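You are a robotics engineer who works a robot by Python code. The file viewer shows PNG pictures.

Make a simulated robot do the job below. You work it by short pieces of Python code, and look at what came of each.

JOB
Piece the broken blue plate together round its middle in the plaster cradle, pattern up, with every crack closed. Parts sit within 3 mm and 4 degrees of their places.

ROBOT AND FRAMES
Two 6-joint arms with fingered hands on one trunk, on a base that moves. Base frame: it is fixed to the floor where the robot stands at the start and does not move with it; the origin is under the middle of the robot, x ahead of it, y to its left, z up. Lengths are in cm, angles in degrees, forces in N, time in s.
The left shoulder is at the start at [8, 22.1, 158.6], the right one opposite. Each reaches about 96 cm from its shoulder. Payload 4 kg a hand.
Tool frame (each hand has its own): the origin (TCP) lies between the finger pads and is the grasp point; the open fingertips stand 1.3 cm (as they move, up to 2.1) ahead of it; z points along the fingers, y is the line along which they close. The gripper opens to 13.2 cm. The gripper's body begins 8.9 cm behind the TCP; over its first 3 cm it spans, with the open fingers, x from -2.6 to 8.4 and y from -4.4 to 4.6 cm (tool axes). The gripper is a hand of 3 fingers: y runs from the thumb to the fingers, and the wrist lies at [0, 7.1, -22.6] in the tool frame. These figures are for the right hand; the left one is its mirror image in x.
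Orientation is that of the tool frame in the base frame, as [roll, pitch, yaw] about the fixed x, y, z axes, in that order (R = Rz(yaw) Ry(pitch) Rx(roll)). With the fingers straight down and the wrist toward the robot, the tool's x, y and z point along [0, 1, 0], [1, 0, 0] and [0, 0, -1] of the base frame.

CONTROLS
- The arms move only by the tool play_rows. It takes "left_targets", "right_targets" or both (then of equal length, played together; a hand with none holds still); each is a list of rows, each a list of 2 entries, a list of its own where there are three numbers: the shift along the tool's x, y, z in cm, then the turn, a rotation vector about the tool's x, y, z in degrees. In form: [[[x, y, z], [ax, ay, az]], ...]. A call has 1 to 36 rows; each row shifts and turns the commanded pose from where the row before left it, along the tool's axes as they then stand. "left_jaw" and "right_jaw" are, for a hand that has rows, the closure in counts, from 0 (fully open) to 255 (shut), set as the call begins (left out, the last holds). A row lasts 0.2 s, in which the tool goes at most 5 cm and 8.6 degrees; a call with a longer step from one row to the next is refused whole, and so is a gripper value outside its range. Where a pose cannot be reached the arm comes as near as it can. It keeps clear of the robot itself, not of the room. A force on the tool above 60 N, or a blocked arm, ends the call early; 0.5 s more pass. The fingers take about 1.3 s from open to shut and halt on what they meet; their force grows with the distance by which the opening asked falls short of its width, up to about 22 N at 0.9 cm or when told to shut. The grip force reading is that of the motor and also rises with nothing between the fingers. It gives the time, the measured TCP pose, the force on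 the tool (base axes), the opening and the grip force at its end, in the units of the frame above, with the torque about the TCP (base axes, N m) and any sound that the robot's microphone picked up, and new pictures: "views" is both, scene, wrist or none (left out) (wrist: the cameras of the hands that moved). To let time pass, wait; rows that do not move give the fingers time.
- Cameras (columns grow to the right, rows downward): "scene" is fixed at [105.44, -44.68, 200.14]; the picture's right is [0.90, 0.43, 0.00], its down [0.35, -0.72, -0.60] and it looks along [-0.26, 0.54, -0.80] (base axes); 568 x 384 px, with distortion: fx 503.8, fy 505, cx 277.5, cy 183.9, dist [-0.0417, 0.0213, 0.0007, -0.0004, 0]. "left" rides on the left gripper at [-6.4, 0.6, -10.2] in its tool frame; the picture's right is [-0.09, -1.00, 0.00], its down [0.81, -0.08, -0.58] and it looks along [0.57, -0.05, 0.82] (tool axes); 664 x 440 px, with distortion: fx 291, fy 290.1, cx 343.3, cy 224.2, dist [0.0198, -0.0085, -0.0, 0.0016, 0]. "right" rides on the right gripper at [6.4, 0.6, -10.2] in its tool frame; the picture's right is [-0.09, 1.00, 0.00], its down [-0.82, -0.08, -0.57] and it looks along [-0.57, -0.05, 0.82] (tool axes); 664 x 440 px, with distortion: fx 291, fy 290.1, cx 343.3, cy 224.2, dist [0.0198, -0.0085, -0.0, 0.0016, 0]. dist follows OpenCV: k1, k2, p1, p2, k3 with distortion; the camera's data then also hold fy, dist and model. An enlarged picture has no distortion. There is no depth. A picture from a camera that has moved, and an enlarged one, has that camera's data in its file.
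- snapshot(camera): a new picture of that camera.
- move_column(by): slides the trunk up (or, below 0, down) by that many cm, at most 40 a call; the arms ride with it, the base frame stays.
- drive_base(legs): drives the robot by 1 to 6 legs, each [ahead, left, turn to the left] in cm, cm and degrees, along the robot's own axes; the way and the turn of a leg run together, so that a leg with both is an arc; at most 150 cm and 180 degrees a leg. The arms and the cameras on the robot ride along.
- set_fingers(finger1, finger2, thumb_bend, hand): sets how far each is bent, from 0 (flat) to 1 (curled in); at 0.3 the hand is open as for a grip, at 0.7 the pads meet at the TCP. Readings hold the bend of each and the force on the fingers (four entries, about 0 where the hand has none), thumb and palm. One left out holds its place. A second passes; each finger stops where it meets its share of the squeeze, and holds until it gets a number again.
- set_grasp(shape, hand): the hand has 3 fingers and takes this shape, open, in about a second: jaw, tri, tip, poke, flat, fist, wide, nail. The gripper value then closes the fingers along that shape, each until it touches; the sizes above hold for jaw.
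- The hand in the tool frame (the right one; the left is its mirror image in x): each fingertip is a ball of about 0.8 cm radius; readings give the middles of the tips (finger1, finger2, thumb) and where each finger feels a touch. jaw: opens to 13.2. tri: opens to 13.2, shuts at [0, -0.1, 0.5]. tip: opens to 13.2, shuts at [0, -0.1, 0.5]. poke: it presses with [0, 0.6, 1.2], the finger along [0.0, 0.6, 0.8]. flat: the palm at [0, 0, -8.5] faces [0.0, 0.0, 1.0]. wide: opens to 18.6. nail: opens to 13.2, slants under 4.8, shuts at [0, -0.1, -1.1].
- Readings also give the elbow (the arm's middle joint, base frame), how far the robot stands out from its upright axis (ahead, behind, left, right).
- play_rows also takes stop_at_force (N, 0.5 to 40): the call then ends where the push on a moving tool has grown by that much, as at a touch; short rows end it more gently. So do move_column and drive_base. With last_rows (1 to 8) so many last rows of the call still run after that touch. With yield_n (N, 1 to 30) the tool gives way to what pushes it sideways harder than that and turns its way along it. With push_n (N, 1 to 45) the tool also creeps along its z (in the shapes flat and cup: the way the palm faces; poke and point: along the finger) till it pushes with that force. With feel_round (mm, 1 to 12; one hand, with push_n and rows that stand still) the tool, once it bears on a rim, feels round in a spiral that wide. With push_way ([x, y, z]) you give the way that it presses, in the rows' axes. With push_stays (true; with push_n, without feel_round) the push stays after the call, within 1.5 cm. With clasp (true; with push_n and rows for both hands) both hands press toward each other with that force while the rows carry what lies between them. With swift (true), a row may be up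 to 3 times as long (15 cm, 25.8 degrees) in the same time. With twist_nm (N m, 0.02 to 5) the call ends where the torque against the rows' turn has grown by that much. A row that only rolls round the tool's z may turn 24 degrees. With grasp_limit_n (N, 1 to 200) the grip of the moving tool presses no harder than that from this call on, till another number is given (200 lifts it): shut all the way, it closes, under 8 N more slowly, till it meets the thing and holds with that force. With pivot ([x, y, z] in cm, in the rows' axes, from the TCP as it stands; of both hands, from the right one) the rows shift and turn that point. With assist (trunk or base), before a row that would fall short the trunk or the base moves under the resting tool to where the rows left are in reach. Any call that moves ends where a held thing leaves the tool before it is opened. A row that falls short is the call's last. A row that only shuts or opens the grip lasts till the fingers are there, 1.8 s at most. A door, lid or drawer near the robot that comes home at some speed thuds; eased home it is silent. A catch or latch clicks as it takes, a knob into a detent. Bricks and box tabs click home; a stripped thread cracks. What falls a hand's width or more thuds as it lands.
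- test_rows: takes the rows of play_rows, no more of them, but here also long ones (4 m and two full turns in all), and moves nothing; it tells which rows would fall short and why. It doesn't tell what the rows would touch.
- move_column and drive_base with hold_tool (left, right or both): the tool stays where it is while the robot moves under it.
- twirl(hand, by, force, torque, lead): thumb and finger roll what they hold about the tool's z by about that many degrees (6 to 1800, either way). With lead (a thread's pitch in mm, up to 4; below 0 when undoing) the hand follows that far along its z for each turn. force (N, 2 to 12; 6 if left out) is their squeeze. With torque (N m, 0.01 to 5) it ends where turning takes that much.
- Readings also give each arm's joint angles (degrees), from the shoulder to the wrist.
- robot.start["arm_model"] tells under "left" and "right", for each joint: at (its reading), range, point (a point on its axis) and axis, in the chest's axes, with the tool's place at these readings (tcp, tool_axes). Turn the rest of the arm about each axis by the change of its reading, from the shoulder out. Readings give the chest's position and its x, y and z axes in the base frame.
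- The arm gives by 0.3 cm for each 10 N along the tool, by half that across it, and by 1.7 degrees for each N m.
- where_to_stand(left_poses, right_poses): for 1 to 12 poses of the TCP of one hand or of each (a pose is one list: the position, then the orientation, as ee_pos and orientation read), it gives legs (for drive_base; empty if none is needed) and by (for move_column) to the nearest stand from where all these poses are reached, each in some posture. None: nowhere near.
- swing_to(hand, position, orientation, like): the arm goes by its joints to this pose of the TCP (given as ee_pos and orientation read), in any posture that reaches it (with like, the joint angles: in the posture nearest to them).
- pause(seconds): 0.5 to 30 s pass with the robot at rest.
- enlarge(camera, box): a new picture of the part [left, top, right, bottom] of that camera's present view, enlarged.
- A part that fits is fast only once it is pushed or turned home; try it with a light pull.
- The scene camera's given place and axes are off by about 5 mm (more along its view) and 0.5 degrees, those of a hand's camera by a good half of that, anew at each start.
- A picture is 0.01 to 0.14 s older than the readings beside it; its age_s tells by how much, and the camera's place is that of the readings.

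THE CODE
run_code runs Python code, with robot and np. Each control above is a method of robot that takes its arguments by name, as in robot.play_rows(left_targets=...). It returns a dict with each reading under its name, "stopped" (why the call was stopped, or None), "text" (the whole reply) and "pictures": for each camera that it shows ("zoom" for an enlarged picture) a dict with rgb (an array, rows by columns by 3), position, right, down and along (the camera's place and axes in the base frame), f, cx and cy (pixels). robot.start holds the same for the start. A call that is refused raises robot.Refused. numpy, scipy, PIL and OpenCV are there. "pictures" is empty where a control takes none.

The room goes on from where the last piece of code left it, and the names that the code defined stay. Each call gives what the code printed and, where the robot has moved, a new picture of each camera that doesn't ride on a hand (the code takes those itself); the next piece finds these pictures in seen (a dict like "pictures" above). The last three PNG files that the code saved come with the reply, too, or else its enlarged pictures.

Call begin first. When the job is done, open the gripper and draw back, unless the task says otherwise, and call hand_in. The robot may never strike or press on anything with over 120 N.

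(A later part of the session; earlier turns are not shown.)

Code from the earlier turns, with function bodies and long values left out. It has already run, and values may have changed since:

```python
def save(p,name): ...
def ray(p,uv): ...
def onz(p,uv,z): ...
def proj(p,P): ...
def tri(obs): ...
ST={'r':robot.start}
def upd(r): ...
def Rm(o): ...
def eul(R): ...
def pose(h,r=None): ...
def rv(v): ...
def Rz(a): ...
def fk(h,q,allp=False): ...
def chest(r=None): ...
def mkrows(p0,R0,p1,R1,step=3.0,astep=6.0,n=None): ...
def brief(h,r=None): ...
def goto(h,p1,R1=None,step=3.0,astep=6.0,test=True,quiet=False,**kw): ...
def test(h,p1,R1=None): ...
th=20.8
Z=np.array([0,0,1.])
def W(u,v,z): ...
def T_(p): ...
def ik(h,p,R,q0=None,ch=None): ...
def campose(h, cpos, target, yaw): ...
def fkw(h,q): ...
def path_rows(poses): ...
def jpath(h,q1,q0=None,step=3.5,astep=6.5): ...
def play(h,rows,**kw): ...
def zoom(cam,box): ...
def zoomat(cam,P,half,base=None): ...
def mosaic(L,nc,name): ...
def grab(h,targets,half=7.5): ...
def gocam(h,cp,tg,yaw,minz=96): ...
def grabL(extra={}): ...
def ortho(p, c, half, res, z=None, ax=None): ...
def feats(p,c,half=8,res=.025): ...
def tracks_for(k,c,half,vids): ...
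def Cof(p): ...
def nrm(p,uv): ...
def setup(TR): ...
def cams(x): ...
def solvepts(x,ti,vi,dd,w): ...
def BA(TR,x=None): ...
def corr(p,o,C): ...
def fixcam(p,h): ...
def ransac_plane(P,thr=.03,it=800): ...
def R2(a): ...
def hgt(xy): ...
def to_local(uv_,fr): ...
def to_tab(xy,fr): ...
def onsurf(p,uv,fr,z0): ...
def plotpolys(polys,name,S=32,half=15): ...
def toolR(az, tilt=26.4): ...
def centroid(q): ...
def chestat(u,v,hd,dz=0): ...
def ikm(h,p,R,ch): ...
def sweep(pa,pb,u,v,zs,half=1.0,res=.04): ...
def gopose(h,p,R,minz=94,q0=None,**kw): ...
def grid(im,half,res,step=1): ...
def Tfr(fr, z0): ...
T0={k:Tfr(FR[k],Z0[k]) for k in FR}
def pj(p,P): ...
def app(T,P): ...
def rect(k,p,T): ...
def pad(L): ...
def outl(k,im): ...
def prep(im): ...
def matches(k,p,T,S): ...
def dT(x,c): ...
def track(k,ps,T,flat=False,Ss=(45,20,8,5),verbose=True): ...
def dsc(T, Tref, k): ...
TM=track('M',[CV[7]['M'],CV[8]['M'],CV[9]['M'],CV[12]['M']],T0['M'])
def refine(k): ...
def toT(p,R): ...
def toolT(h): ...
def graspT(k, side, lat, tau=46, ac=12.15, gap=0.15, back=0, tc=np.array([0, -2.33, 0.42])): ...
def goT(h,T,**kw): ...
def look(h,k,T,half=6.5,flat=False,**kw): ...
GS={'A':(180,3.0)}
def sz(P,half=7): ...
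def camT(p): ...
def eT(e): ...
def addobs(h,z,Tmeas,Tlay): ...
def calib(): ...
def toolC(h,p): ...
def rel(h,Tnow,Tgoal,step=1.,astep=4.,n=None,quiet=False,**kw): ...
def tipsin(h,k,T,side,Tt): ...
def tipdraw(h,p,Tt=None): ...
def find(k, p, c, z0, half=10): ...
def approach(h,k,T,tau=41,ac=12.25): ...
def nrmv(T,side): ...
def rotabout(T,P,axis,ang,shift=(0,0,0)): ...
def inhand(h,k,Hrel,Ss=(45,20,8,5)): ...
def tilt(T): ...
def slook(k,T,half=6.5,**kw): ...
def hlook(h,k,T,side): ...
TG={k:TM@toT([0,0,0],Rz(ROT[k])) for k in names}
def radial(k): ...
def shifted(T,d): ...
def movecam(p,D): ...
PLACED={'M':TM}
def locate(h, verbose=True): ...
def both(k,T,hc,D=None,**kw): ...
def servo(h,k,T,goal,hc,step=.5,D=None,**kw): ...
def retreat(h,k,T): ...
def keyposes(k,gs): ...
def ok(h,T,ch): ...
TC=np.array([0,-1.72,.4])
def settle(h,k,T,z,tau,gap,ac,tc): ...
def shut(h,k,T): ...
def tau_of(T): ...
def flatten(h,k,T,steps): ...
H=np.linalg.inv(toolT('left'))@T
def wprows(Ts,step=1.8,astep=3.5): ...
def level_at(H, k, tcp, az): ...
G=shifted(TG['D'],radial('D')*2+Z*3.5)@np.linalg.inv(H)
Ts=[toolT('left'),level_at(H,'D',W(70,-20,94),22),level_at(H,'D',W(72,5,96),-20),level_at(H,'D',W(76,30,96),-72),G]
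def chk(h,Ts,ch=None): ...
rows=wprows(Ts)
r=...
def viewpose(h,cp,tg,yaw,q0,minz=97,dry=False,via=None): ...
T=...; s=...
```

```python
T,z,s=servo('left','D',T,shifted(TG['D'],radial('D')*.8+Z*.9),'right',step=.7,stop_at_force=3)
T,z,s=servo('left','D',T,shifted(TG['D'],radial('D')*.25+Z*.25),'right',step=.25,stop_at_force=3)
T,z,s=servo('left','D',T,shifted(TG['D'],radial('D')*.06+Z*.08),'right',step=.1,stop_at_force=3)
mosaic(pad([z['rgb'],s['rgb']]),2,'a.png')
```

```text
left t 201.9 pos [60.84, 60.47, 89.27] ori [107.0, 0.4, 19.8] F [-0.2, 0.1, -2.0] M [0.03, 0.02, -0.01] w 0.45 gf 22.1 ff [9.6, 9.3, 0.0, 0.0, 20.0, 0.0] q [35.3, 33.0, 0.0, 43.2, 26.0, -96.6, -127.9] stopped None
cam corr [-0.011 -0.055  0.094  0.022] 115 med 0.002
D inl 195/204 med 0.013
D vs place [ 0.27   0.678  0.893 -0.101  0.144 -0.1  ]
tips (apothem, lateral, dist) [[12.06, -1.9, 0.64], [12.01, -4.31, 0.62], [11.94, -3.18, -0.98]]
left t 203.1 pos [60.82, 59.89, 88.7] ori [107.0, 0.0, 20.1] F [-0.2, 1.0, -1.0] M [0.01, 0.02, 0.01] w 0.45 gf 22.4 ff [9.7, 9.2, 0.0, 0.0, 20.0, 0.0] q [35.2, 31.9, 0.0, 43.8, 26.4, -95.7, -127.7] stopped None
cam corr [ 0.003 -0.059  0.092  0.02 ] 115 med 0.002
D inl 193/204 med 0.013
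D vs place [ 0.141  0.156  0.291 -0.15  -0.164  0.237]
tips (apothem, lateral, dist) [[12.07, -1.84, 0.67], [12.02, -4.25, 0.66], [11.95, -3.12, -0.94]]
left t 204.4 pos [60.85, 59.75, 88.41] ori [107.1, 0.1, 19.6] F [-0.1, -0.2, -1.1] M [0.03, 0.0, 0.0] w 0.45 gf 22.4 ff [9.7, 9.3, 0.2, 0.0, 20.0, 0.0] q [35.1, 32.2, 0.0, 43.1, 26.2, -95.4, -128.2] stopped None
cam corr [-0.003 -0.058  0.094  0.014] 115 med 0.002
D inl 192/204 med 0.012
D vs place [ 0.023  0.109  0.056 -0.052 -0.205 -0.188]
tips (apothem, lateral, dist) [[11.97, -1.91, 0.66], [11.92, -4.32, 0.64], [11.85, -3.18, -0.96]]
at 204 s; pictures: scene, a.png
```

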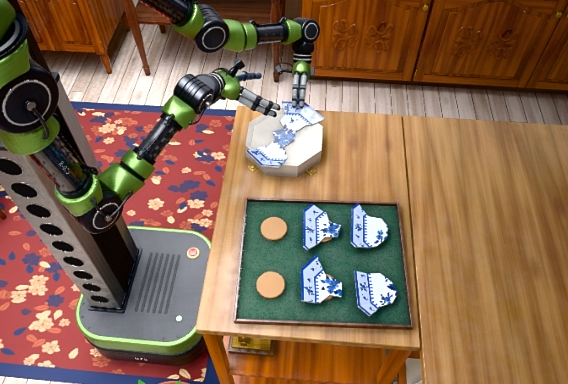

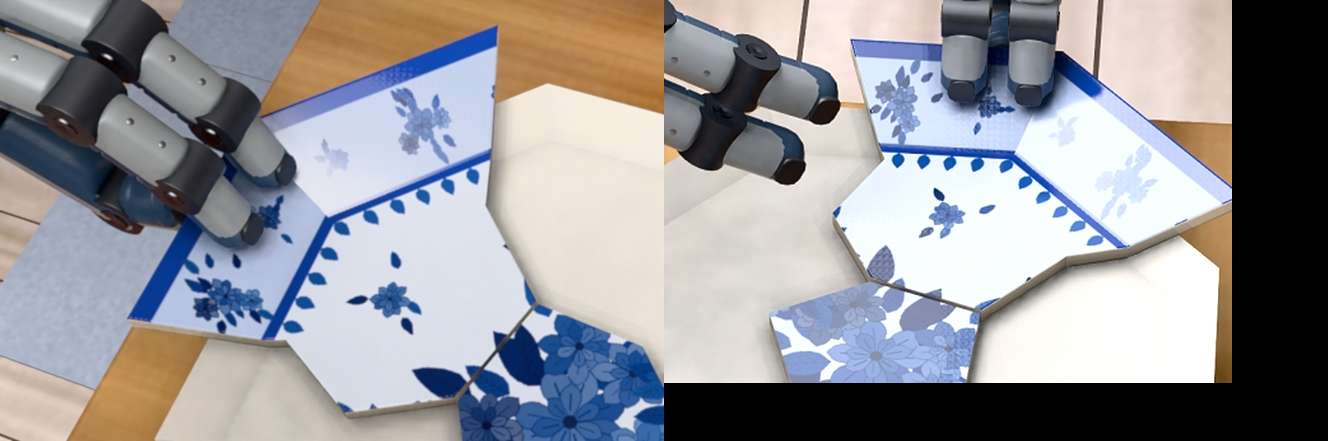

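```python
T,z,s=servo('left','D',T,shifted(TG['D'],radial('D')*.04+Z*.02),'right',step=.05,stop_at_force=3)
def release(h,k,T,hc):
    r=upd(robot.play_rows(**{h+'_targets':[[[0,0,0],[0,0,0]]]*3,h+'_jaw':208}));brief(h)
    T,z,s=both(k,T,hc);tipsin(h,k,T,GS[k][0],toolT(h));return T,z,s
if np.abs(dsc(T,TG['D'],'D')[:3]).max()<.12:
    T,z,s=release('left','D',T,'right')
mosaic(pad([z['rgb'],s['rgb']]),2,'a.png')
```

```text
left t 205.1 pos [60.88, 59.72, 88.41] ori [107.1, 0.4, 19.7] F [-0.2, 1.8, -1.2] M [0.05, 0.0, 0.01] w 0.46 gf 22.4 ff [9.6, 9.2, 0.0, 0.1, 21.4, 0.0] q [35.0, 32.3, 0.0, 43.0, 26.0, -95.5, -127.9] stopped None
cam corr [-0.003 -0.073  0.093  0.012] 115 med 0.002
D inl 193/205 med 0.013
D vs place [ 0.008  0.071  0.03   0.005 -0.138 -0.115]
tips (apothem, lateral, dist) [[11.98, -1.94, 0.69], [11.92, -4.35, 0.66], [11.85, -3.21, -0.94]]
left t 206.6 pos [60.76, 59.52, 88.4] ori [107.0, 0.6, 19.6] F [0.3, 0.3, 0.5] M [0.01, 0.02, 0.0] w 2.55 gf 0.2 ff [0.0, 0.1, 0.0, 0.1, 0.0, 0.1] q [34.9, 32.3, 0.0, 42.8, 26.0, -95.6, -127.9] stopped None
cam corr [ 0.    -0.06   0.094  0.02 ] 115 med 0.002
D inl 183/207 med 0.012
D vs place [ 0.006  0.022 -0.009  0.356 -0.174 -0.109]
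tips (apothem, lateral, dist) [[12.01, -1.78, 2.39], [12.03, -4.19, 2.32], [11.52, -2.96, -1.69]]
at 207 s; pictures: scene, a.png
```

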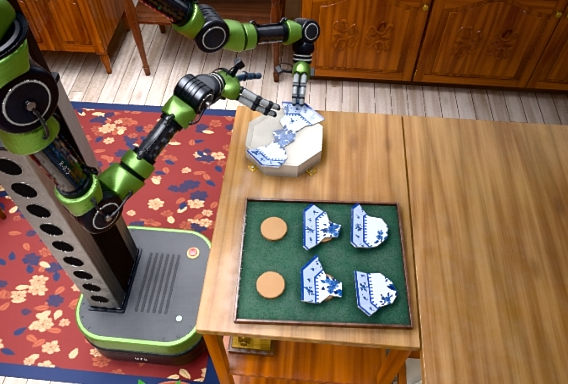

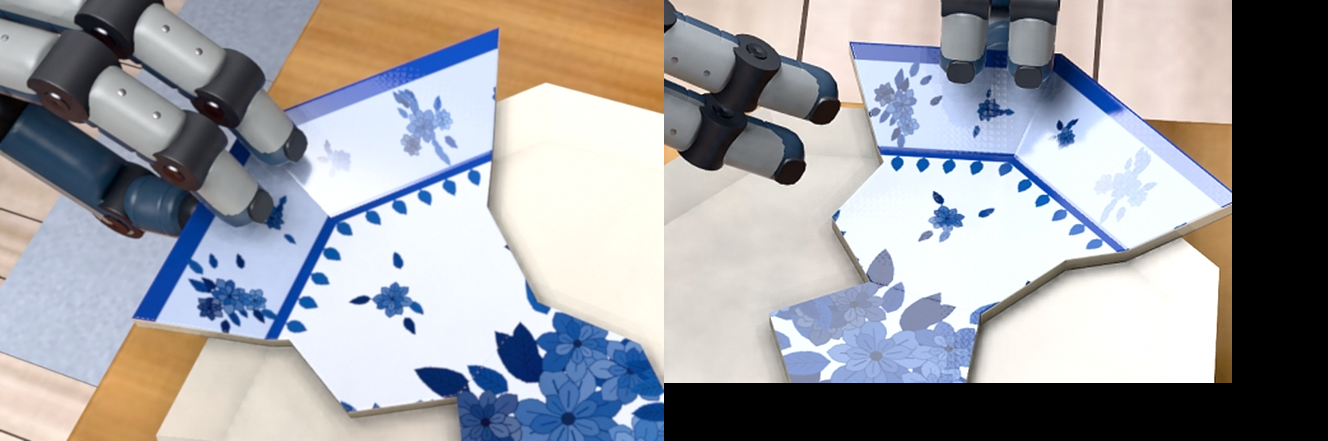

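```python
retreat('left','D',T)
T,z,s=both('D',T,'right');PLACED['D']=T
T,z,s=both('A',PLACED['A'],'right');print(dsc(slook('M',TM,flat=True)[0],TM,'M'))
def jgo(h,q,minz=97,**kw):
    ps,rows=jpath(h,q);P=T_([x[0] for x in ps]);print(P[::3].round().T)
    if P[:,2].min()<minz: print('too low');return False
    r=play(h,rows,**kw);brief(h);return not r['stopped']
jgo('right',[50,-16,0,126,17,-75,-10],right_jaw=220)
Tp=shifted(T0['B']@graspT('B',*GS['B'],tau=41,back=3.5,gap=.3,tc=TC),Z*6)
Ts=[toolT('left'),toT(W(72,34,100),toolR(-60,22)),toT(W(72,12,100),toolR(-25,30)),Tp]
chk('left',Ts);t=robot.test_rows(left_targets=wprows(Ts,4.5,8))['text'];print(t)
```

```text
left t 209.4 pos [59.15, 64.01, 96.81] ori [107.2, 0.6, 19.7] F [0.0, -0.2, 0.1] M [0.01, -0.02, -0.01] w 2.55 gf 0.2 ff [0.0, 0.0, 0.0, 0.0, 0.0, 0.1] q [38.7, 33.6, 0.0, 55.1, 25.9, -109.4, -125.2] stopped None
cam corr [-0.014 -0.068  0.092  0.024] 115 med 0.002
D inl 195/208 med 0.012
D vs place [ 0.005  0.021 -0.01   0.339 -0.175 -0.117]
cam corr [-0.015 -0.068  0.095  0.017] 115 med 0.002
A inl 169/180 med 0.017
A vs place [ 0.     0.044  0.011 -0.263  0.06   0.026]
M inl 114/115 med 0.006
[ 0.     0.008  0.     0.     0.    -0.033]
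[[ 69.  76.  81.  84.  86.  86.  85.  82.  79.  74.  69.]
 [ 21.  14.   6.  -3. -12. -20. -28. -35. -42. -47. -52.]
 [105. 105. 105. 105. 105. 105. 105. 105. 105. 104. 103.]]
right t 216.1 pos [82.51, -25.47, 103.62] ori [102.8, -9.9, 75.3] F [0.4, 0.4, -0.3] M [0.01, 0.0, 0.01] w 1.78 gf 0.0 ff [0.0, 0.0, 0.0, 0.0, 0.0, 0.1] q [49.9, -15.6, 0.0, 125.9, 17.1, -75.8, -10.2] stopped None
[78.  38.8 96.8] [  39.   35.    0.   54.   26. -109. -125.] 0.0 6
[ 72.  34. 100.] [  43.    6.    0.  104.   30. -114.  -91.] 0.0 1
[ 72.  12. 100.] [ -7. -18.   0. 132.   6. -95. -16.] 0.0 15
[80.3 -7.9 93.5] [-41.  14.   0.  92.  -6. -99.  43.] 0.0 16
every row is in reach
left fingertips at the last pose, as now bent (base frame): [[80.1, 20.9, 94.5], [79.1, 23.1, 94.5], [77.1, 20.8, 91.5]]
at 216 s; pictures: scene, 450_zoom.png, 451_zoom.png, 452_zoom.png
```

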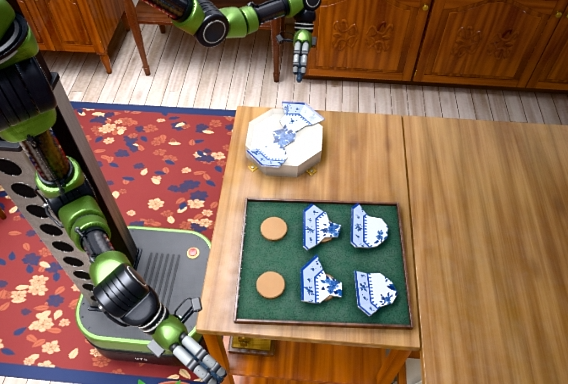

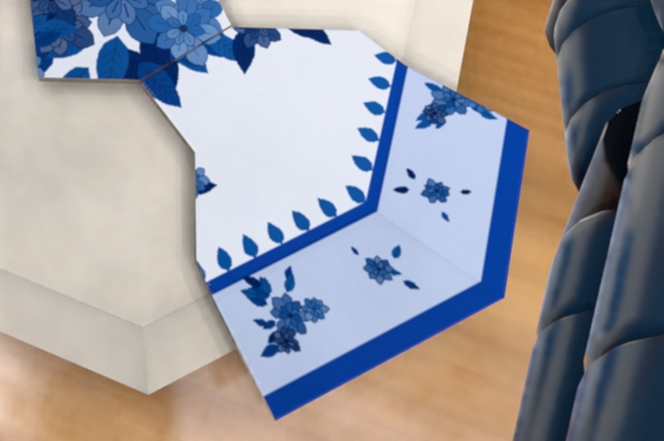

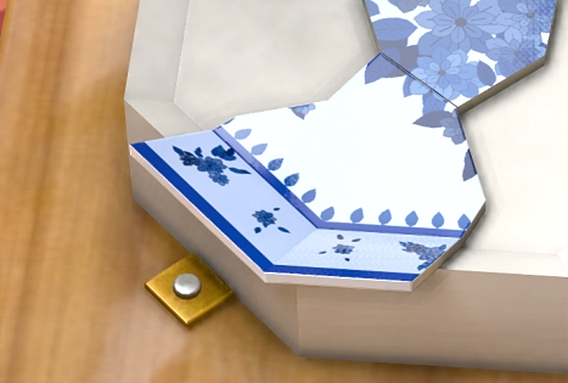

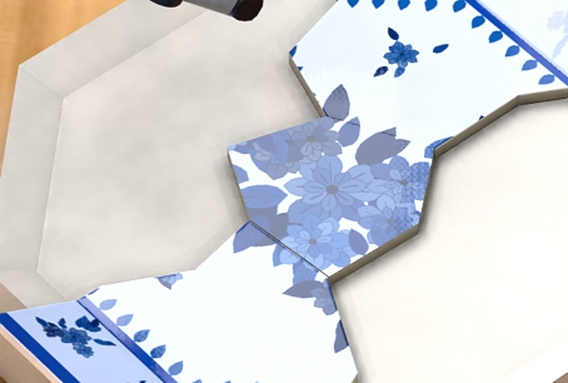

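```python
Ts[-1]=shifted(T0['B']@graspT('B',*GS['B'],tau=44,back=3.5,gap=.3,tc=TC),Z*5)
r=play('left',wprows(Ts,3,5),left_jaw=224);brief('left');print(r['left_fingertips'])
TC=np.array(r['left_fingertips'][2])*[0,1,1]
T,z=approach('left','B',T0['B'],tau=44,ac=12.15)
s=sz(pose('left')[0]);mosaic(pad([tipdraw('left',z),s['rgb']]),2,'a.png')
```

```text
left t 221.4 pos [78.12, 21.06, 92.36] ori [133.8, -0.4, 114.9] F [0.3, 0.5, -0.1] M [-0.02, 0.01, 0.0] w 1.61 gf 0.1 ff [0.0, 0.0, 0.0, 0.0, 0.0, 0.0] q [-40.3, 15.0, 0.0, 88.5, -4.6, -99.3, 43.5] stopped None
[[-1.12, 1.57, 0.54], [1.15, 1.61, 0.47], [0.0, -1.7, 0.39]]
  moved? [-0.128  0.009 -0.135 -0.106  0.194  0.06 ]
  moved? [ 0.072  0.062 -0.054  0.136 -0.075 -0.107]
  moved? [ 0.085 -0.03   0.106  0.086  0.123  0.044]
B inl 96/101 med 0.008
  moved? [-0.146 -0.087 -0.141 -0.055 -0.132 -0.003]
tips (apothem, lateral, dist) [[11.01, 0.02, 1.7], [11.07, -2.25, 1.76], [12.03, -1.1, -1.37]]
left t 227.6 pos [80.95, 22.5, 85.63] ori [134.2, -0.1, 114.7] F [-0.7, 0.7, 0.1] M [-0.01, 0.0, 0.01] w 1.61 gf 0.0 ff [0.0, 0.0, 0.0, 0.0, 0.1, 0.0] q [-37.5, 18.4, 0.0, 72.7, -4.0, -86.7, 41.6] stopped None
at 228 s; pictures: scene, a.png
```

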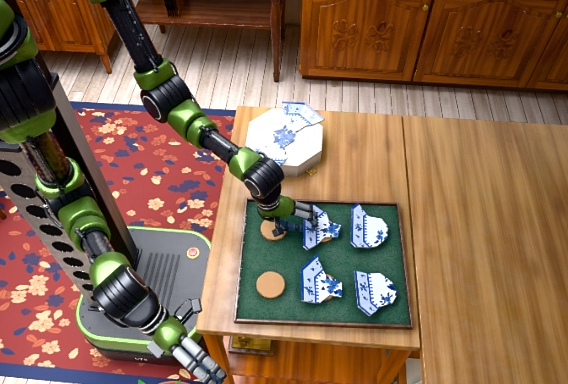

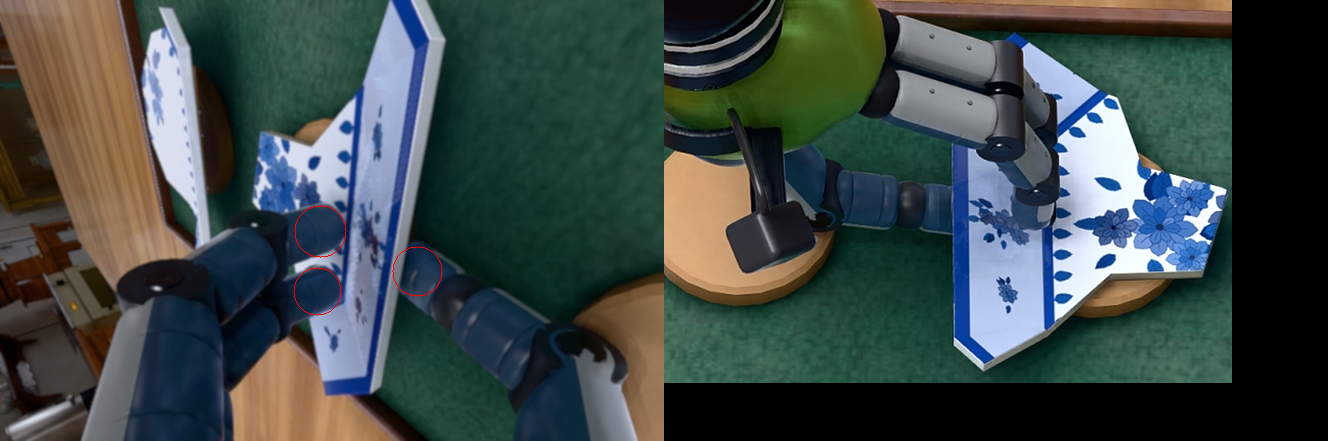

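```python
T,z=settle('left','B',T,z,44,.12,12.38,TC)
T,z=shut('left','B',T)
T,s=flatten('left','B',T,[(-4,.6),(-6,.7),(-7,.8),(-8,.9)])
mosaic(pad([zoom('left',[200,100,500,300])['rgb'],s['rgb']]),2,'a.png')
```

```text
left t 228.7 pos [80.74, 22.42, 85.98] ori [134.2, -0.2, 114.2] F [-0.2, 0.2, -0.6] M [-0.01, 0.02, 0.01] w 1.61 gf 0.0 ff [0.0, 0.0, 0.1, 0.0, 0.2, 0.0] q [-37.6, 18.0, 0.0, 73.7, -4.0, -87.3, 41.1] stopped None
B inl 100/105 med 0.008
  moved? [ 0.178 -0.003  0.1   -0.102 -0.041  0.066]
tips (apothem, lateral, dist) [[11.22, 0.04, 1.83], [11.26, -2.23, 1.9], [12.23, -1.1, -1.23]]
left t 230.4 pos [80.75, 22.43, 86.0] ori [133.9, -0.2, 114.1] F [1.4, 1.1, 1.8] M [0.07, -0.08, 0.0] w 0.43 gf 22.0 ff [9.5, 10.3, 0.1, 0.1, 19.0, 0.0] q [-37.6, 17.9, 0.0, 73.7, -4.1, -87.2, 41.2] stopped None
[[-1.17, 0.7, 0.44], [1.14, 0.64, 0.54], [0.06, -1.09, 0.27]] [[-1.12, 0.09, 0.57], [1.06, 0.16, 0.57], [0.07, -0.46, 0.2]]
B inl 77/81 med 0.009
  moved? [-0.108  0.099  0.001 -0.233  1.21  -0.018]
tips (apothem, lateral, dist) [[11.62, 0.07, 0.87], [11.54, -2.24, 0.8], [12.21, -1.17, -0.79]]
tau 40.2 [-0.2, 0.8, -0.1] 22.1 [9.3, 9.3, 0.0, 0.1, 18.6, 0.0] None
   tilt [-0.85  5.81] c [86.168 -7.426 85.066]
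tips (apothem, lateral, dist) [[11.66, 0.16, 0.84], [11.57, -2.15, 0.8], [11.98, -1.09, -0.76]]
tau 34.1 [0.4, -0.1, -1.4] 22.0 [9.6, 10.0, 0.0, 0.0, 20.2, 0.0] None
   tilt [-1.23 11.44] c [86.022 -7.373 85.503]
tips (apothem, lateral, dist) [[11.86, 0.19, 0.79], [11.79, -2.12, 0.77], [11.99, -0.95, -0.85]]
tau 27.1 [-0.5, 0.8, -1.0] 21.8 [9.9, 10.1, 0.0, 0.0, 20.7, 0.0] None
   tilt [-0.7   7.79] c [86.149 -7.336 86.482]
tips (apothem, lateral, dist) [[11.87, 0.26, 0.92], [11.79, -2.05, 0.89], [11.91, -0.87, -0.73]]
tau 19.3 [-0.3, -0.1, -1.1] 21.7 [9.5, 9.7, 0.1, 0.0, 20.1, 0.0] None
   tilt [-0.69 -0.2 ] c [86.249 -7.366 87.779]
tips (apothem, lateral, dist) [[11.81, 0.21, 0.78], [11.73, -2.1, 0.76], [11.86, -0.92, -0.87]]
at 237 s; pictures: scene, a.png
```

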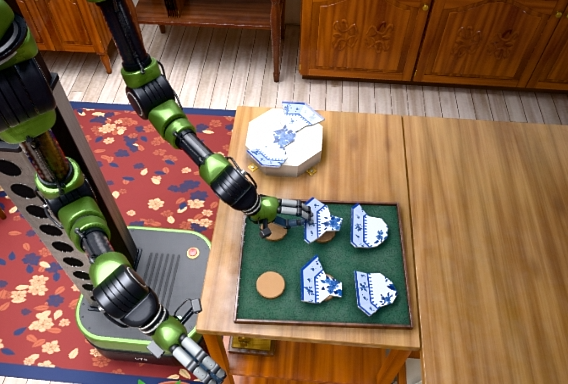

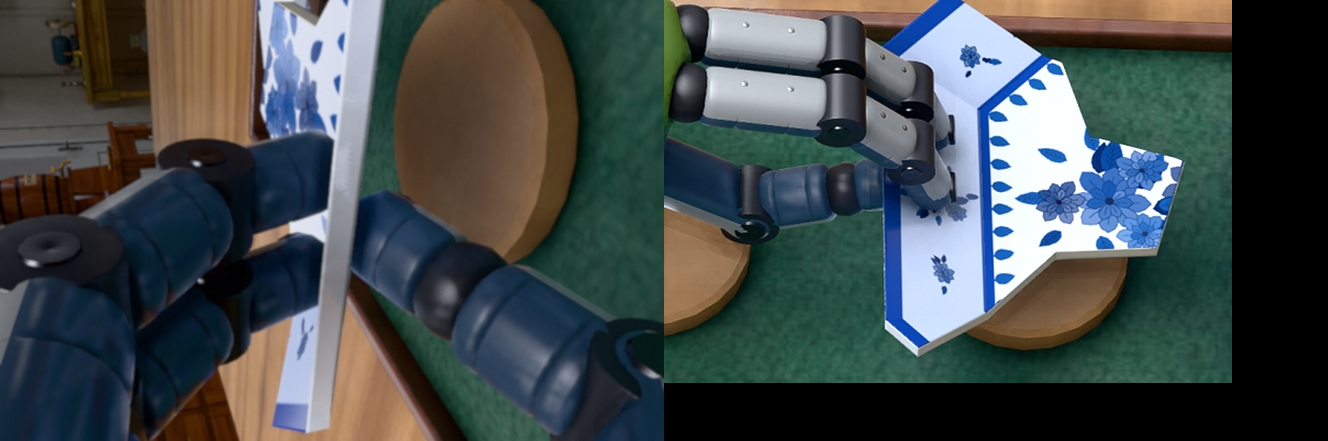

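```python
INS={'B':150,'E':-35,'C':5,'F':188.5}
def ins(k): a=np.radians(INS[k]);return W(np.cos(a),np.sin(a),0)
def goalk(k,d,zz): return shifted(TG[k],ins(k)*d+Z*zz)
H=np.linalg.inv(toolT('left'))@T
G=goalk('B',2.5,4)@np.linalg.inv(H);print(T_(G[:3,3]),tau_of(G))
Ts=[toolT('left'),level_at(H,'B',W(80,-7,96),4),level_at(H,'B',W(68,15,96),-25),shifted(G,Z*3),G]
chk('left',Ts);t=robot.test_rows(left_targets=wprows(Ts,4.5,8))['text'];print(t)
if t.startswith('every'):
    r=play('left',wprows(Ts));brief('left')
    T,s=slook('B',toolT('left')@H);print(dsc(T,TG['B'],'B'));tipsin('left','B',T,180,toolT('left'))
    viewpose('right',W(66,12,116),W(72,25,87),-65,[-40,1,0,110,40,-50,70],dry=True)
```

```text
[64.902 32.52  92.164] 19.459462812374408
[83.3 -7.7 88.8] [-44.   9.   0.  80. -24. -69.  52.] 0.0 46
[80. -7. 96.] [-46.   5.   0.  97. -24. -83.  49.] 0.0 32
[68. 15. 96.] [  4. -31.   0. 128.  15. -70. -31.] 0.0 19
[64.9 32.5 95.2] [  52.  -11.    0.  113.   31. -103.  -91.] 0.0 12
[64.9 32.5 92.2] [ 52. -11.   0. 108.  31. -99. -94.] 0.0 16
left hand would fall short: row 9, 10, 11, 12 (row 9: the arm would meet the robot's body; short by 2.4 cm and 3.0 degrees; another posture of the arm reaches the last pose; with assist the robot looks for a place from which the rows are in reach)
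left fingertips at the last pose, as now bent (base frame): [[49.3, 52.2, 92.7], [50.3, 54.4, 92.6], [49.1, 53.6, 91.3]]
at 237 s; pictures: scene
```

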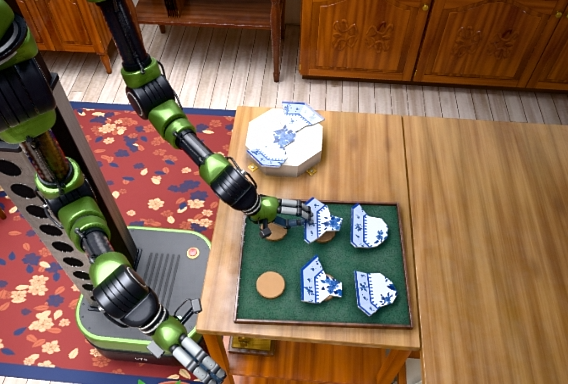

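```python
Ts=[toolT('left'),level_at(H,'B',W(81,-7,96),2),level_at(H,'B',W(80,12,96),-30),level_at(H,'B',W(73,30,96),-45),shifted(G,Z*3),G]
chk('left',Ts);t=robot.test_rows(left_targets=wprows(Ts,4.5,8))['text'];print(t)
if t.startswith('every'):
    r=play('left',wprows(Ts));brief('left')
    T,s=slook('B',toolT('left')@H);print(dsc(T,TG['B'],'B'));tipsin('left','B',T,180,toolT('left'))
    viewpose('right',W(66,12,116),W(72,25,87),-65,[-40,1,0,110,40,-50,70],dry=True)
```

```text
[83.3 -7.7 88.8] [-44.   9.   0.  80. -24. -69.  52.] 0.0 46
[81. -7. 96.] [-45.   5.   0.  97. -22. -81.  46.] 0.0 34
[80. 12. 96.] [ -0. -11.   0. 114.  15. -76. -30.] 0.0 33
[73. 30. 96.] [ 39.  -5.   0. 109.  31. -98. -78.] 0.0 17
[64.9 32.5 95.2] [  52.  -11.    0.  113.   31. -103.  -91.] 0.0 12
[64.9 32.5 92.2] [ 52. -11.   0. 108.  31. -99. -94.] 0.0 16
every row is in reach
left fingertips at the last pose, as now bent (base frame): [[49.3, 52.1, 92.7], [50.3, 54.3, 92.6], [49.1, 53.6, 91.3]]
left t 244.8 pos [49.2, 53.51, 92.43] ori [109.4, -1.0, 65.6] F [-0.1, 0.7, -1.4] M [0.0, 0.04, -0.03] w 0.41 gf 21.7 ff [9.4, 9.0, 0.1, 0.0, 19.5, 0.0] q [52.5, -12.1, 0.0, 108.5, 30.8, -98.5, -93.8] stopped None
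B inl 118/123 med 0.007
[-2.069  1.431  4.268  0.101 -0.88   0.109]
tips (apothem, lateral, dist) [[11.73, 0.28, 0.71], [11.72, -2.1, 0.78], [11.71, -0.95, -0.84]]
[ 68.743  17.091 105.421] [-40.  -5.   0. 118.  50. -57.  73.] 1.7768586615750913e-14 28.685120554116025
[[ 68.  73.  78.  81.  83.  84.  83.  80.  75.  69.]
 [-53. -48. -42. -34. -26. -17.  -8.   1.   9.  17.]
 [104. 104. 105. 106. 106. 106. 106. 106. 105. 105.]]
at 245 s; pictures: scene, 490_zoom.png
```

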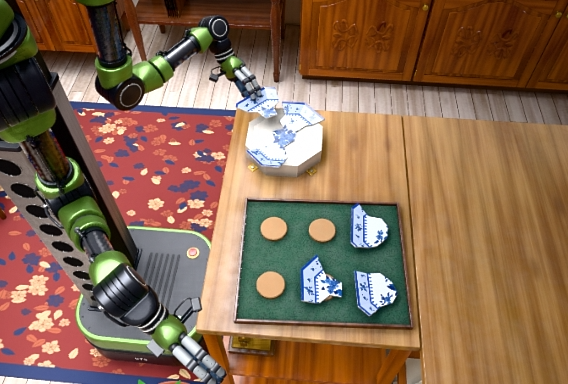

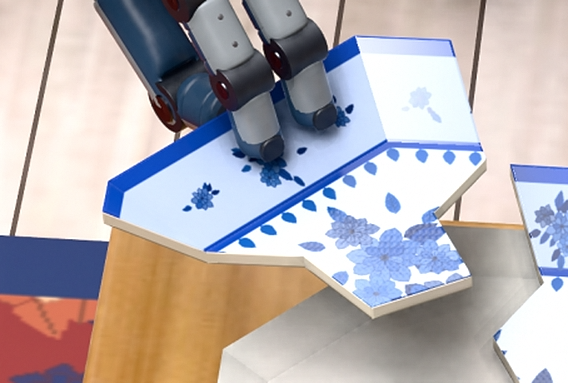

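```python
viewpose('right',W(66,12,116),W(72,25,87),-65,[-40,1,0,110,40,-50,70])
T,z,s=both('B',T,'right');tipsin('left','B',T,180,toolT('left'))
T,z,s=servo('left','B',T,goalk('B',1.5,1.3),'right',step=.7,stop_at_force=3)
T,z,s=servo('left','B',T,goalk('B',.5,.4),'right',step=.3,stop_at_force=3)
mosaic(pad([z['rgb'],s['rgb']]),2,'a.png')
```

```text
[ 68.743  17.091 105.421] [-40.  -5.   0. 118.  50. -57.  73.] 1.7768586615750913e-14 28.685120554116025
[[ 68.  73.  78.  81.  83.  84.  83.  80.  75.  69.]
 [-53. -48. -42. -34. -26. -17.  -8.   1.   9.  17.]
 [104. 104. 105. 106. 106. 106. 106. 106. 105. 105.]]
right t 250.8 pos [58.64, 40.9, 105.06] ori [-160.4, -55.3, 38.1] F [-0.1, -0.2, 0.2] M [0.05, 0.01, -0.01] w 13.11 gf 0.0 ff [0.0, 0.0, 0.0, 0.0, 0.0, 0.1] q [-39.6, -5.1, 0.0, 117.4, 50.1, -56.8, 72.9] stopped None
cam corr [ 0.225 -0.174  0.092 -0.049] 115 med 0.002
B inl 190/204 med 0.009
B vs place [-2.099  1.43   4.028  0.301 -0.921 -0.433]
tips (apothem, lateral, dist) [[11.84, 0.12, 0.62], [11.83, -2.26, 0.67], [11.82, -1.1, -0.94]]
left t 252.9 pos [50.2, 53.25, 89.36] ori [109.5, -0.2, 65.2] F [0.2, 0.1, -1.4] M [-0.03, 0.0, 0.01] w 0.41 gf 21.8 ff [9.2, 9.0, 0.1, 0.0, 19.5, 0.0] q [50.4, -11.7, 0.0, 103.3, 30.3, -94.0, -94.2] stopped None
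cam corr [ 0.099 -0.124  0.103  0.036] 115 med 0.002
B inl 148/151 med 0.006
B vs place [-1.304  0.694  1.286 -0.15  -0.454 -0.153]
tips (apothem, lateral, dist) [[11.74, 0.15, 0.61], [11.72, -2.23, 0.67], [11.7, -1.07, -0.94]]
left t 254.3 pos [51.06, 53.12, 88.7] ori [110.0, 0.4, 65.8] F [-0.5, 0.0, -1.5] M [-0.01, 0.04, -0.04] w 0.41 gf 21.8 ff [9.3, 9.1, 0.0, 0.1, 19.4, 0.0] q [48.3, -11.4, 0.0, 102.0, 29.9, -92.3, -92.3] stopped None
cam corr [ 0.091 -0.121  0.106  0.035] 115 med 0.002
B inl 142/151 med 0.004
B vs place [-0.496  0.175  0.513 -0.292  0.204  0.341]
tips (apothem, lateral, dist) [[11.86, 0.1, 0.65], [11.84, -2.27, 0.7], [11.83, -1.12, -0.91]]
at 254 s; pictures: scene, a.png
```

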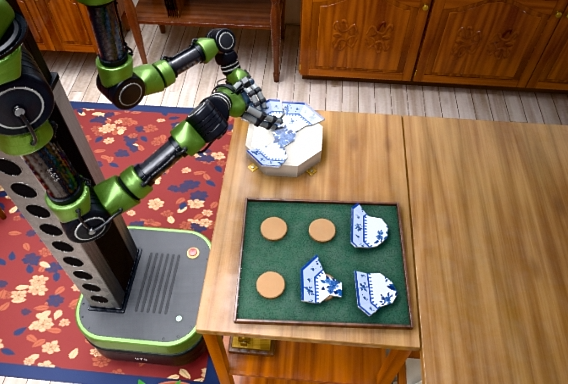

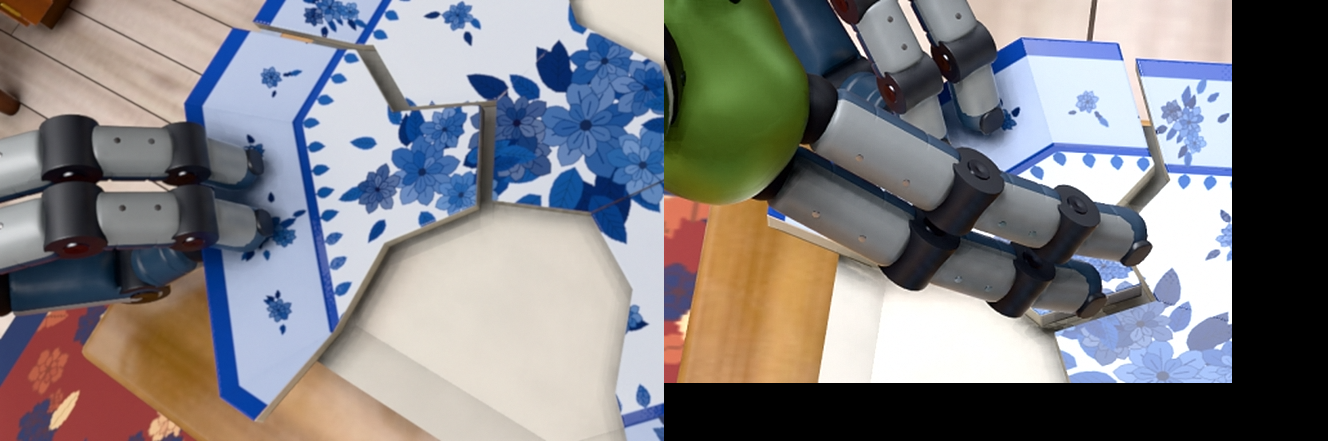

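```python
T,z,s=servo('left','B',T,goalk('B',.2,.15),'right',step=.12,stop_at_force=3)
T,z,s=servo('left','B',T,goalk('B',.04,.04),'right',step=.06,stop_at_force=3)
mosaic(pad([z['rgb'],s['rgb']]),2,'a.png')
```

```text
left t 255.6 pos [51.46, 53.08, 88.27] ori [110.2, -0.3, 65.3] F [-0.8, -0.3, -2.1] M [-0.04, 0.02, 0.03] w 0.41 gf 22.3 ff [9.3, 9.1, 0.1, 0.0, 19.3, 0.1] q [47.8, -11.1, 0.0, 101.1, 29.8, -91.3, -92.8] stopped None
cam corr [ 0.098 -0.121  0.103  0.036] 115 med 0.002
B inl 145/152 med 0.006
B vs place [-0.193  0.159  0.123  0.273 -0.115 -0.121]
tips (apothem, lateral, dist) [[11.71, 0.19, 0.67], [11.7, -2.19, 0.73], [11.69, -1.03, -0.88]]
left t 257.0 pos [51.61, 53.13, 88.26] ori [110.2, -0.2, 65.4] F [-1.7, 0.9, -1.7] M [0.05, 0.05, 0.0] w 0.41 gf 22.2 ff [9.4, 9.1, 0.0, 0.0, 20.3, 0.1] q [47.5, -11.1, 0.0, 101.1, 29.7, -91.0, -92.6] stopped stopped in row 4 (left hand): the force on the tool changed by as much as was asked; the commanded pose now lies on the row's line, as far along as the tool got
cam corr [ 0.098 -0.122  0.098  0.038] 115 med 0.002
B inl 145/152 med 0.005
B vs place [-0.078  0.013  0.005  0.097 -0.139  0.055]
tips (apothem, lateral, dist) [[11.81, 0.06, 0.74], [11.79, -2.32, 0.8], [11.79, -1.17, -0.81]]
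at 257 s; pictures: scene, a.png
```

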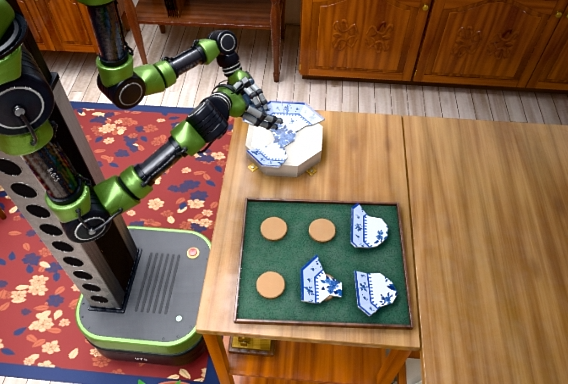

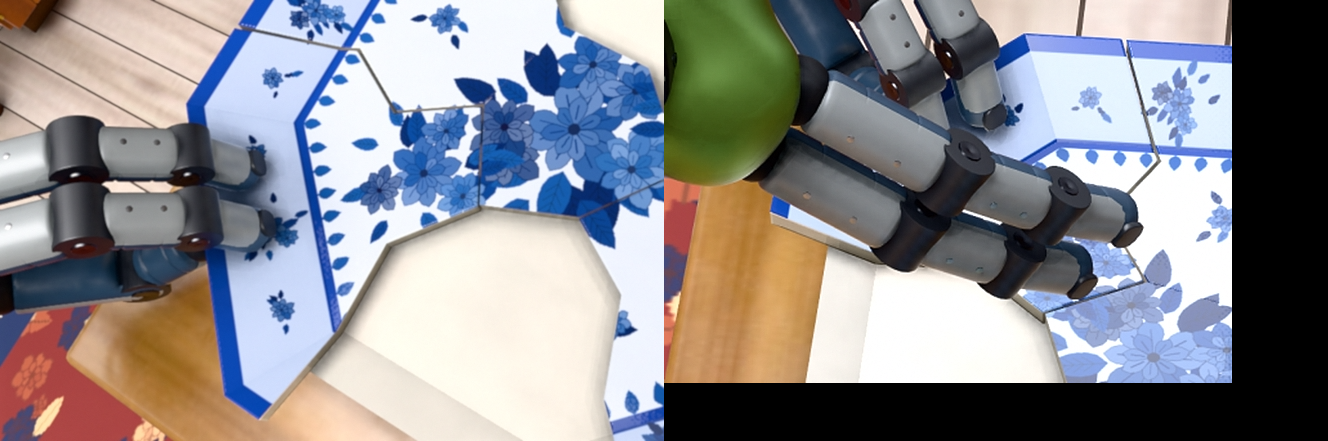

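```python
Tt=toolT('left');rel('left',Tt,shifted(Tt,W(.055,.045,0)),n=2)
T,z,s=both('B',T,'right')
T,z,s=release('left','B',T,'right')
mosaic(pad([z['rgb'],s['rgb']]),2,'a.png')
```

```text
left t 257.5 pos [51.63, 53.18, 88.24] ori [110.1, -0.2, 65.3] F [-1.2, -0.6, 0.3] M [-0.01, 0.02, -0.02] w 0.41 gf 21.8 ff [9.7, 9.4, 0.0, 0.1, 20.1, 0.0] q [47.5, -11.0, 0.0, 100.8, 29.8, -91.0, -92.7] stopped None
cam corr [ 0.093 -0.103  0.093  0.036] 115 med 0.002
B inl 145/150 med 0.005
B vs place [-0.063  0.02   0.002 -0.104 -0.299 -0.074]
left t 259.0 pos [51.59, 53.11, 88.17] ori [110.2, -0.3, 65.4] F [-0.5, 0.3, -0.8] M [0.0, -0.02, 0.0] w 2.54 gf 0.0 ff [0.0, 0.0, 0.1, 0.1, 0.0, 0.0] q [47.5, -10.9, 0.0, 100.7, 29.8, -90.9, -92.7] stopped None
cam corr [ 0.099 -0.12   0.108  0.031] 115 med 0.002
B inl 152/158 med 0.005
B vs place [ 0.023  0.033 -0.024  0.105 -0.242 -0.181]
tips (apothem, lateral, dist) [[11.95, 0.23, 2.09], [11.98, -2.12, 2.14], [11.57, -0.95, -2.02]]
at 259 s; pictures: scene, a.png
```

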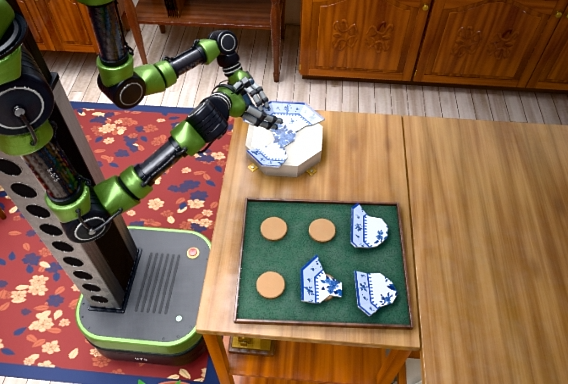

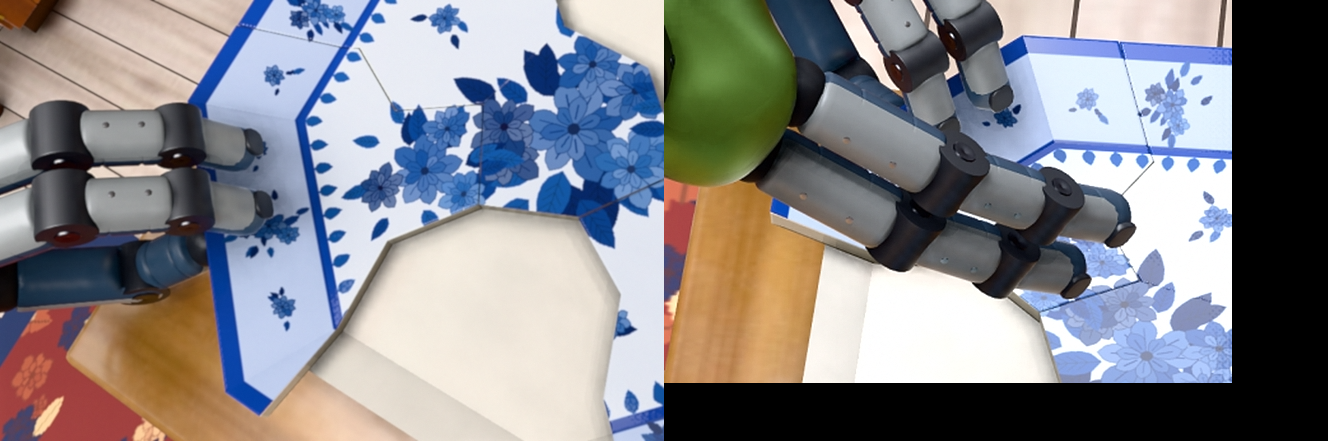

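```python
retreat('left','B',T)
T,z,s=both('B',T,'right');PLACED['B']=T
T,z,s=both('D',PLACED['D'],'right');PLACED['D']=T
for gs in ((180,-2.2),(135,3.2)):
    a=T0['E']@graspT('E',*gs,tau=44,tc=TC);b=shifted(T0['E']@graspT('E',*gs,tau=19,tc=TC),Z*8);c=TG['E']@graspT('E',*gs,tau=19,tc=TC);d=goalk('E',2.5,6)@graspT('E',*gs,tau=19,tc=TC)
    print(gs,T_(c[:3,3]))
    for u,v,hd in ((25,0,0),(22,15,25),(22,22,25),(22,10,35),(22,20,35),(22,5,45),(22,15,45)):
        print('   ',(u,v,hd),[[ok('right',T_k,chestat(u,v,hd,dz)) for T_k in (a,b,c,d)] for dz in (-10,-15)])
```

```text
left t 261.8 pos [47.37, 55.23, 96.55] ori [110.1, -0.2, 65.4] F [-0.4, 0.7, 0.0] M [0.03, 0.03, 0.04] w 2.53 gf 0.1 ff [0.0, 0.0, 0.0, 0.0, 0.0, 0.0] q [56.0, -9.9, 0.0, 113.8, 30.8, -107.3, -92.9] stopped None
cam corr [ 0.093 -0.119  0.101  0.034] 115 med 0.002
B inl 170/174 med 0.005
B vs place [ 0.023  0.02   0.002  0.101 -0.171 -0.154]
cam corr [ 0.093 -0.119  0.102  0.034] 115 med 0.002
D inl 182/207 med 0.011
D vs place [ 0.007  0.024 -0.009  0.39  -0.129 -0.127]
(180, -2.2) [82.168 11.67  88.721]
    (25, 0, 0) [[32, 45, -1, -1], [23, 36, -1, -1]]
    (22, 15, 25) [[31, 39, -1, 20], [22, 36, 17, 8]]
    (22, 22, 25) [[32, 31, -1, 20], [24, 32, 16, 6]]
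    (22, 10, 35) [[30, 28, 26, 14], [22, 28, 13, 4]]
    (22, 20, 35) [[27, 17, 24, 12], [23, 17, 11, 2]]
    (22, 5, 45) [[28, 17, 22, 11], [22, 17, 12, 3]]
    (22, 15, 45) [[16, 6, 19, 8], [16, 6, 8, -1]]
(135, 3.2) [78.147  9.593 88.721]
    (25, 0, 0) [[31, 37, 43, 33], [23, 30, 35, 26]]
    (22, 15, 25) [[31, 45, 26, 17], [23, 37, 19, 10]]
    (22, 22, 25) [[32, 48, 22, 13], [24, 39, 14, 6]]
    (22, 10, 35) [[31, 41, 27, 17], [22, 33, 19, 10]]
    (22, 20, 35) [[32, 45, 20, 11], [23, 36, 12, 4]]
    (22, 5, 45) [[30, 38, 27, 18], [22, 30, 20, 11]]
    (22, 15, 45) [[31, 37, 20, 11], [23, 33, 12, 4]]
at 262 s; pictures: scene, 544_zoom.png, 546_zoom.png, 547_zoom.png
```

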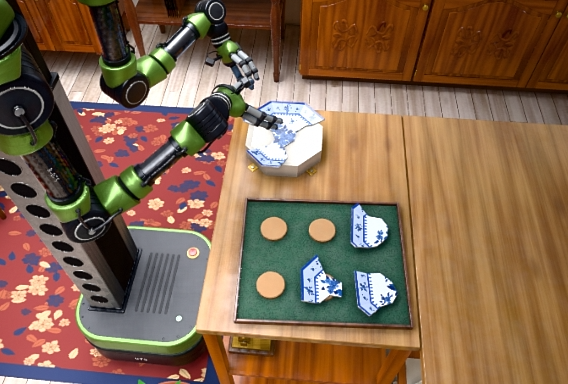

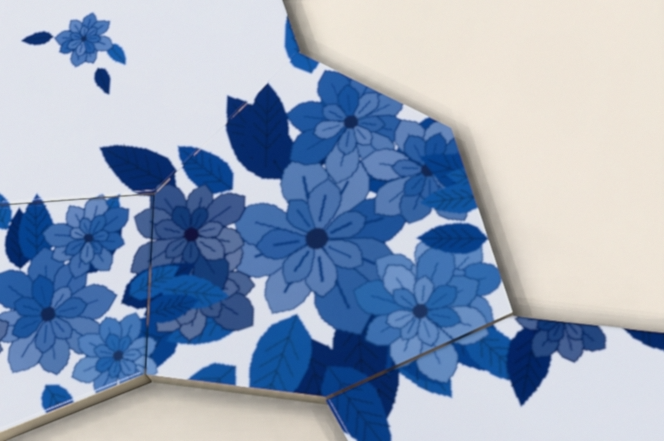

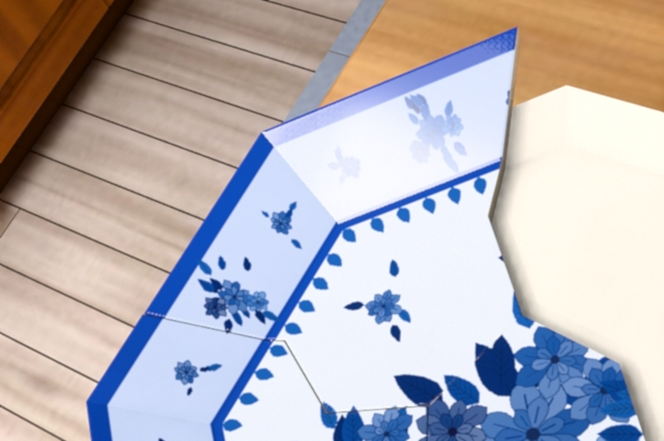

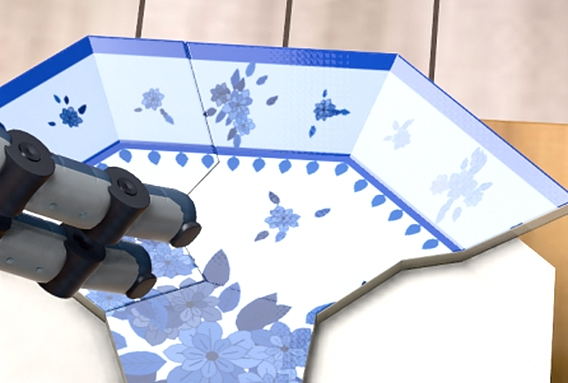

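```python
GS['E']=(135,3.15);TC=np.array([0,-1.68,.39])
Tp=shifted(T0['E']@graspT('E',*GS['E'],tau=36,back=3.5,gap=.3,tc=TC),Z*6)
q,e,m=ik('right',shifted(Tp,Z*8)[:3,3],Tp[:3,:3],[-30,10,0,80,-20,-80,70]);print(q,e,m)
if jgo('right',q,minz=97,right_jaw=224):
    goT('right',Tp,step=2)
    viewpose('left',W(66,30,116),W(77,18,87),-85,[29,-11,0,110,60,-85,45],dry=True,via=[toT(W(64,34,104),toolR(-40,25))])
```

```text
[ -19.55     9.11     0.     109.671  -12.984 -111.277   54.379] 7.292160609283908e-13 3.7228429750313126
[[ 69.  74.  78.  81.  83.]
 [ 17.  12.   6.  -3. -12.]
 [105. 102. 100. 100. 100.]]
right t 265.1 pos [83.4, 12.9, 101.69] ori [126.4, 0.0, 70.5] F [-0.5, -0.5, 0.3] M [0.02, -0.03, 0.0] w 1.63 gf 0.1 ff [0.0, 0.0, 0.0, 0.0, 0.1, 0.1] q [-19.5, 8.9, 0.0, 110.1, -12.6, -111.5, 54.3] stopped None
right t 266.7 pos [83.28, 12.68, 93.76] ori [125.5, 0.2, 70.1] F [0.6, -0.4, -0.4] M [0.02, -0.01, -0.02] w 1.63 gf 0.0 ff [0.1, 0.1, 0.1, 0.1, 0.1, 0.0] q [-19.7, 5.1, 0.0, 100.2, -12.9, -98.0, 57.7] stopped None
   err [ 0.047 -0.008  0.27 ] [-0.358 -0.403 -0.139]
[ 70.572  25.731 105.693] [ 39. -17.   0. 128.  80. -98.  55.] 4.561559518233458e-14 17.368849117745015
[[ 64.  67.  69.  71.  72.  72.  72.  71.]
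 [ 35.  34.  34.  34.  34.  32.  30.  27.]
 [ 96.  99. 101. 103. 104. 105. 105. 106.]]
left hand would fall short: row 2, 3, 4, 5, 6, 7, 8, 9, 10, 11, 12 (row 2: joint 5 at its end (1 is at the shoulder); short by 1.8 cm and 2.0 degrees; another posture of the arm reaches the last pose; with assist the robot looks for a place from which the rows are in reach)
left fingertips at the last pose, as now bent (base frame): [[57.3, 51.4, 105.8], [56.2, 50.5, 103.9], [57.7, 47.2, 106.1]]
at 267 s; pictures: scene
```

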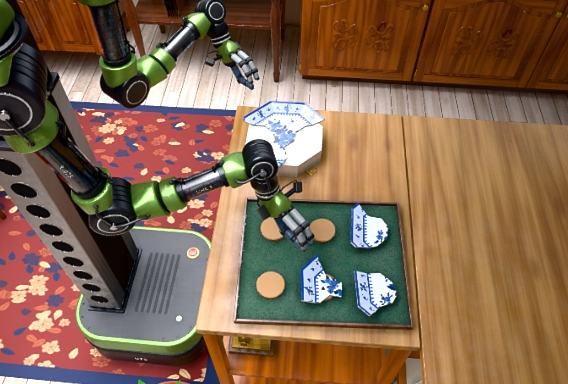

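```python
p,R=campose('left',W(66,30,116),W(77,18,87),-80+th);q,e,m=ik('left',p,R,[39,-17,0,128,80,-98,55]);print(q,e)
ps,rows=jpath('left',q);t=robot.test_rows(left_targets=rows)['text'];print(t)
if t.startswith('every') and jgo('left',q,minz=95):
    upd(robot.play_rows(left_targets=[[[0,0,0],[0,0,0]]]*2,left_jaw=0))
T,z=approach('right','E',T0['E'],tau=36,ac=12.25)
s=sz(pose('right')[0]);mosaic(pad([tipdraw('right',z),s['rgb']]),2,'a.png')
```

```text
[ 37.729 -18.918   0.    129.836  78.024 -92.913  58.732] 1.5326876111293828e-14
every row is in reach
left fingertips at the last pose, as now bent (base frame): [[57.4, 51.9, 105.9], [56.3, 50.8, 104.1], [58.1, 47.7, 106.4]]
[[ 64.  67.  69.  71.  72.  73.  72.  71.]
 [ 35.  34.  34.  34.  34.  33.  31.  28.]
 [ 96.  99. 101. 103. 104. 105. 105. 105.]]
left t 271.8 pos [57.17, 49.5, 105.89] ori [-149.0, 50.1, -135.0] F [-0.2, 0.1, -0.1] M [0.01, 0.01, -0.03] w 2.53 gf 0.0 ff [0.0, 0.0, 0.0, 0.0, 0.0, 0.0] q [37.6, -18.8, 0.0, 129.8, 78.1, -92.6, 59.1] stopped None
  moved? [-0.056 -0.01  -0.056 -0.055  0.087  0.006]
  moved? [-0.074 -0.011 -0.03   0.091 -0.05   0.126]
  moved? [ 0.03   0.062 -0.067  0.046  0.093 -0.052]
E inl 74/82 med 0.004
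  moved? [ 0.064 -0.097  0.125 -0.074 -0.063 -0.077]
tips (apothem, lateral, dist) [[11.62, 1.88, 1.9], [11.5, 4.27, 1.87], [12.14, 3.11, -1.36]]
right t 279.6 pos [85.99, 11.71, 85.98] ori [125.9, 0.1, 70.2] F [0.5, 0.0, -0.1] M [0.01, 0.0, 0.01] w 1.63 gf 0.0 ff [0.0, 0.1, 0.1, 0.0, 0.1, 0.0] q [-16.1, 6.8, 0.0, 85.8, -11.8, -84.7, 56.6] stopped None
at 280 s; pictures: scene, a.png
```

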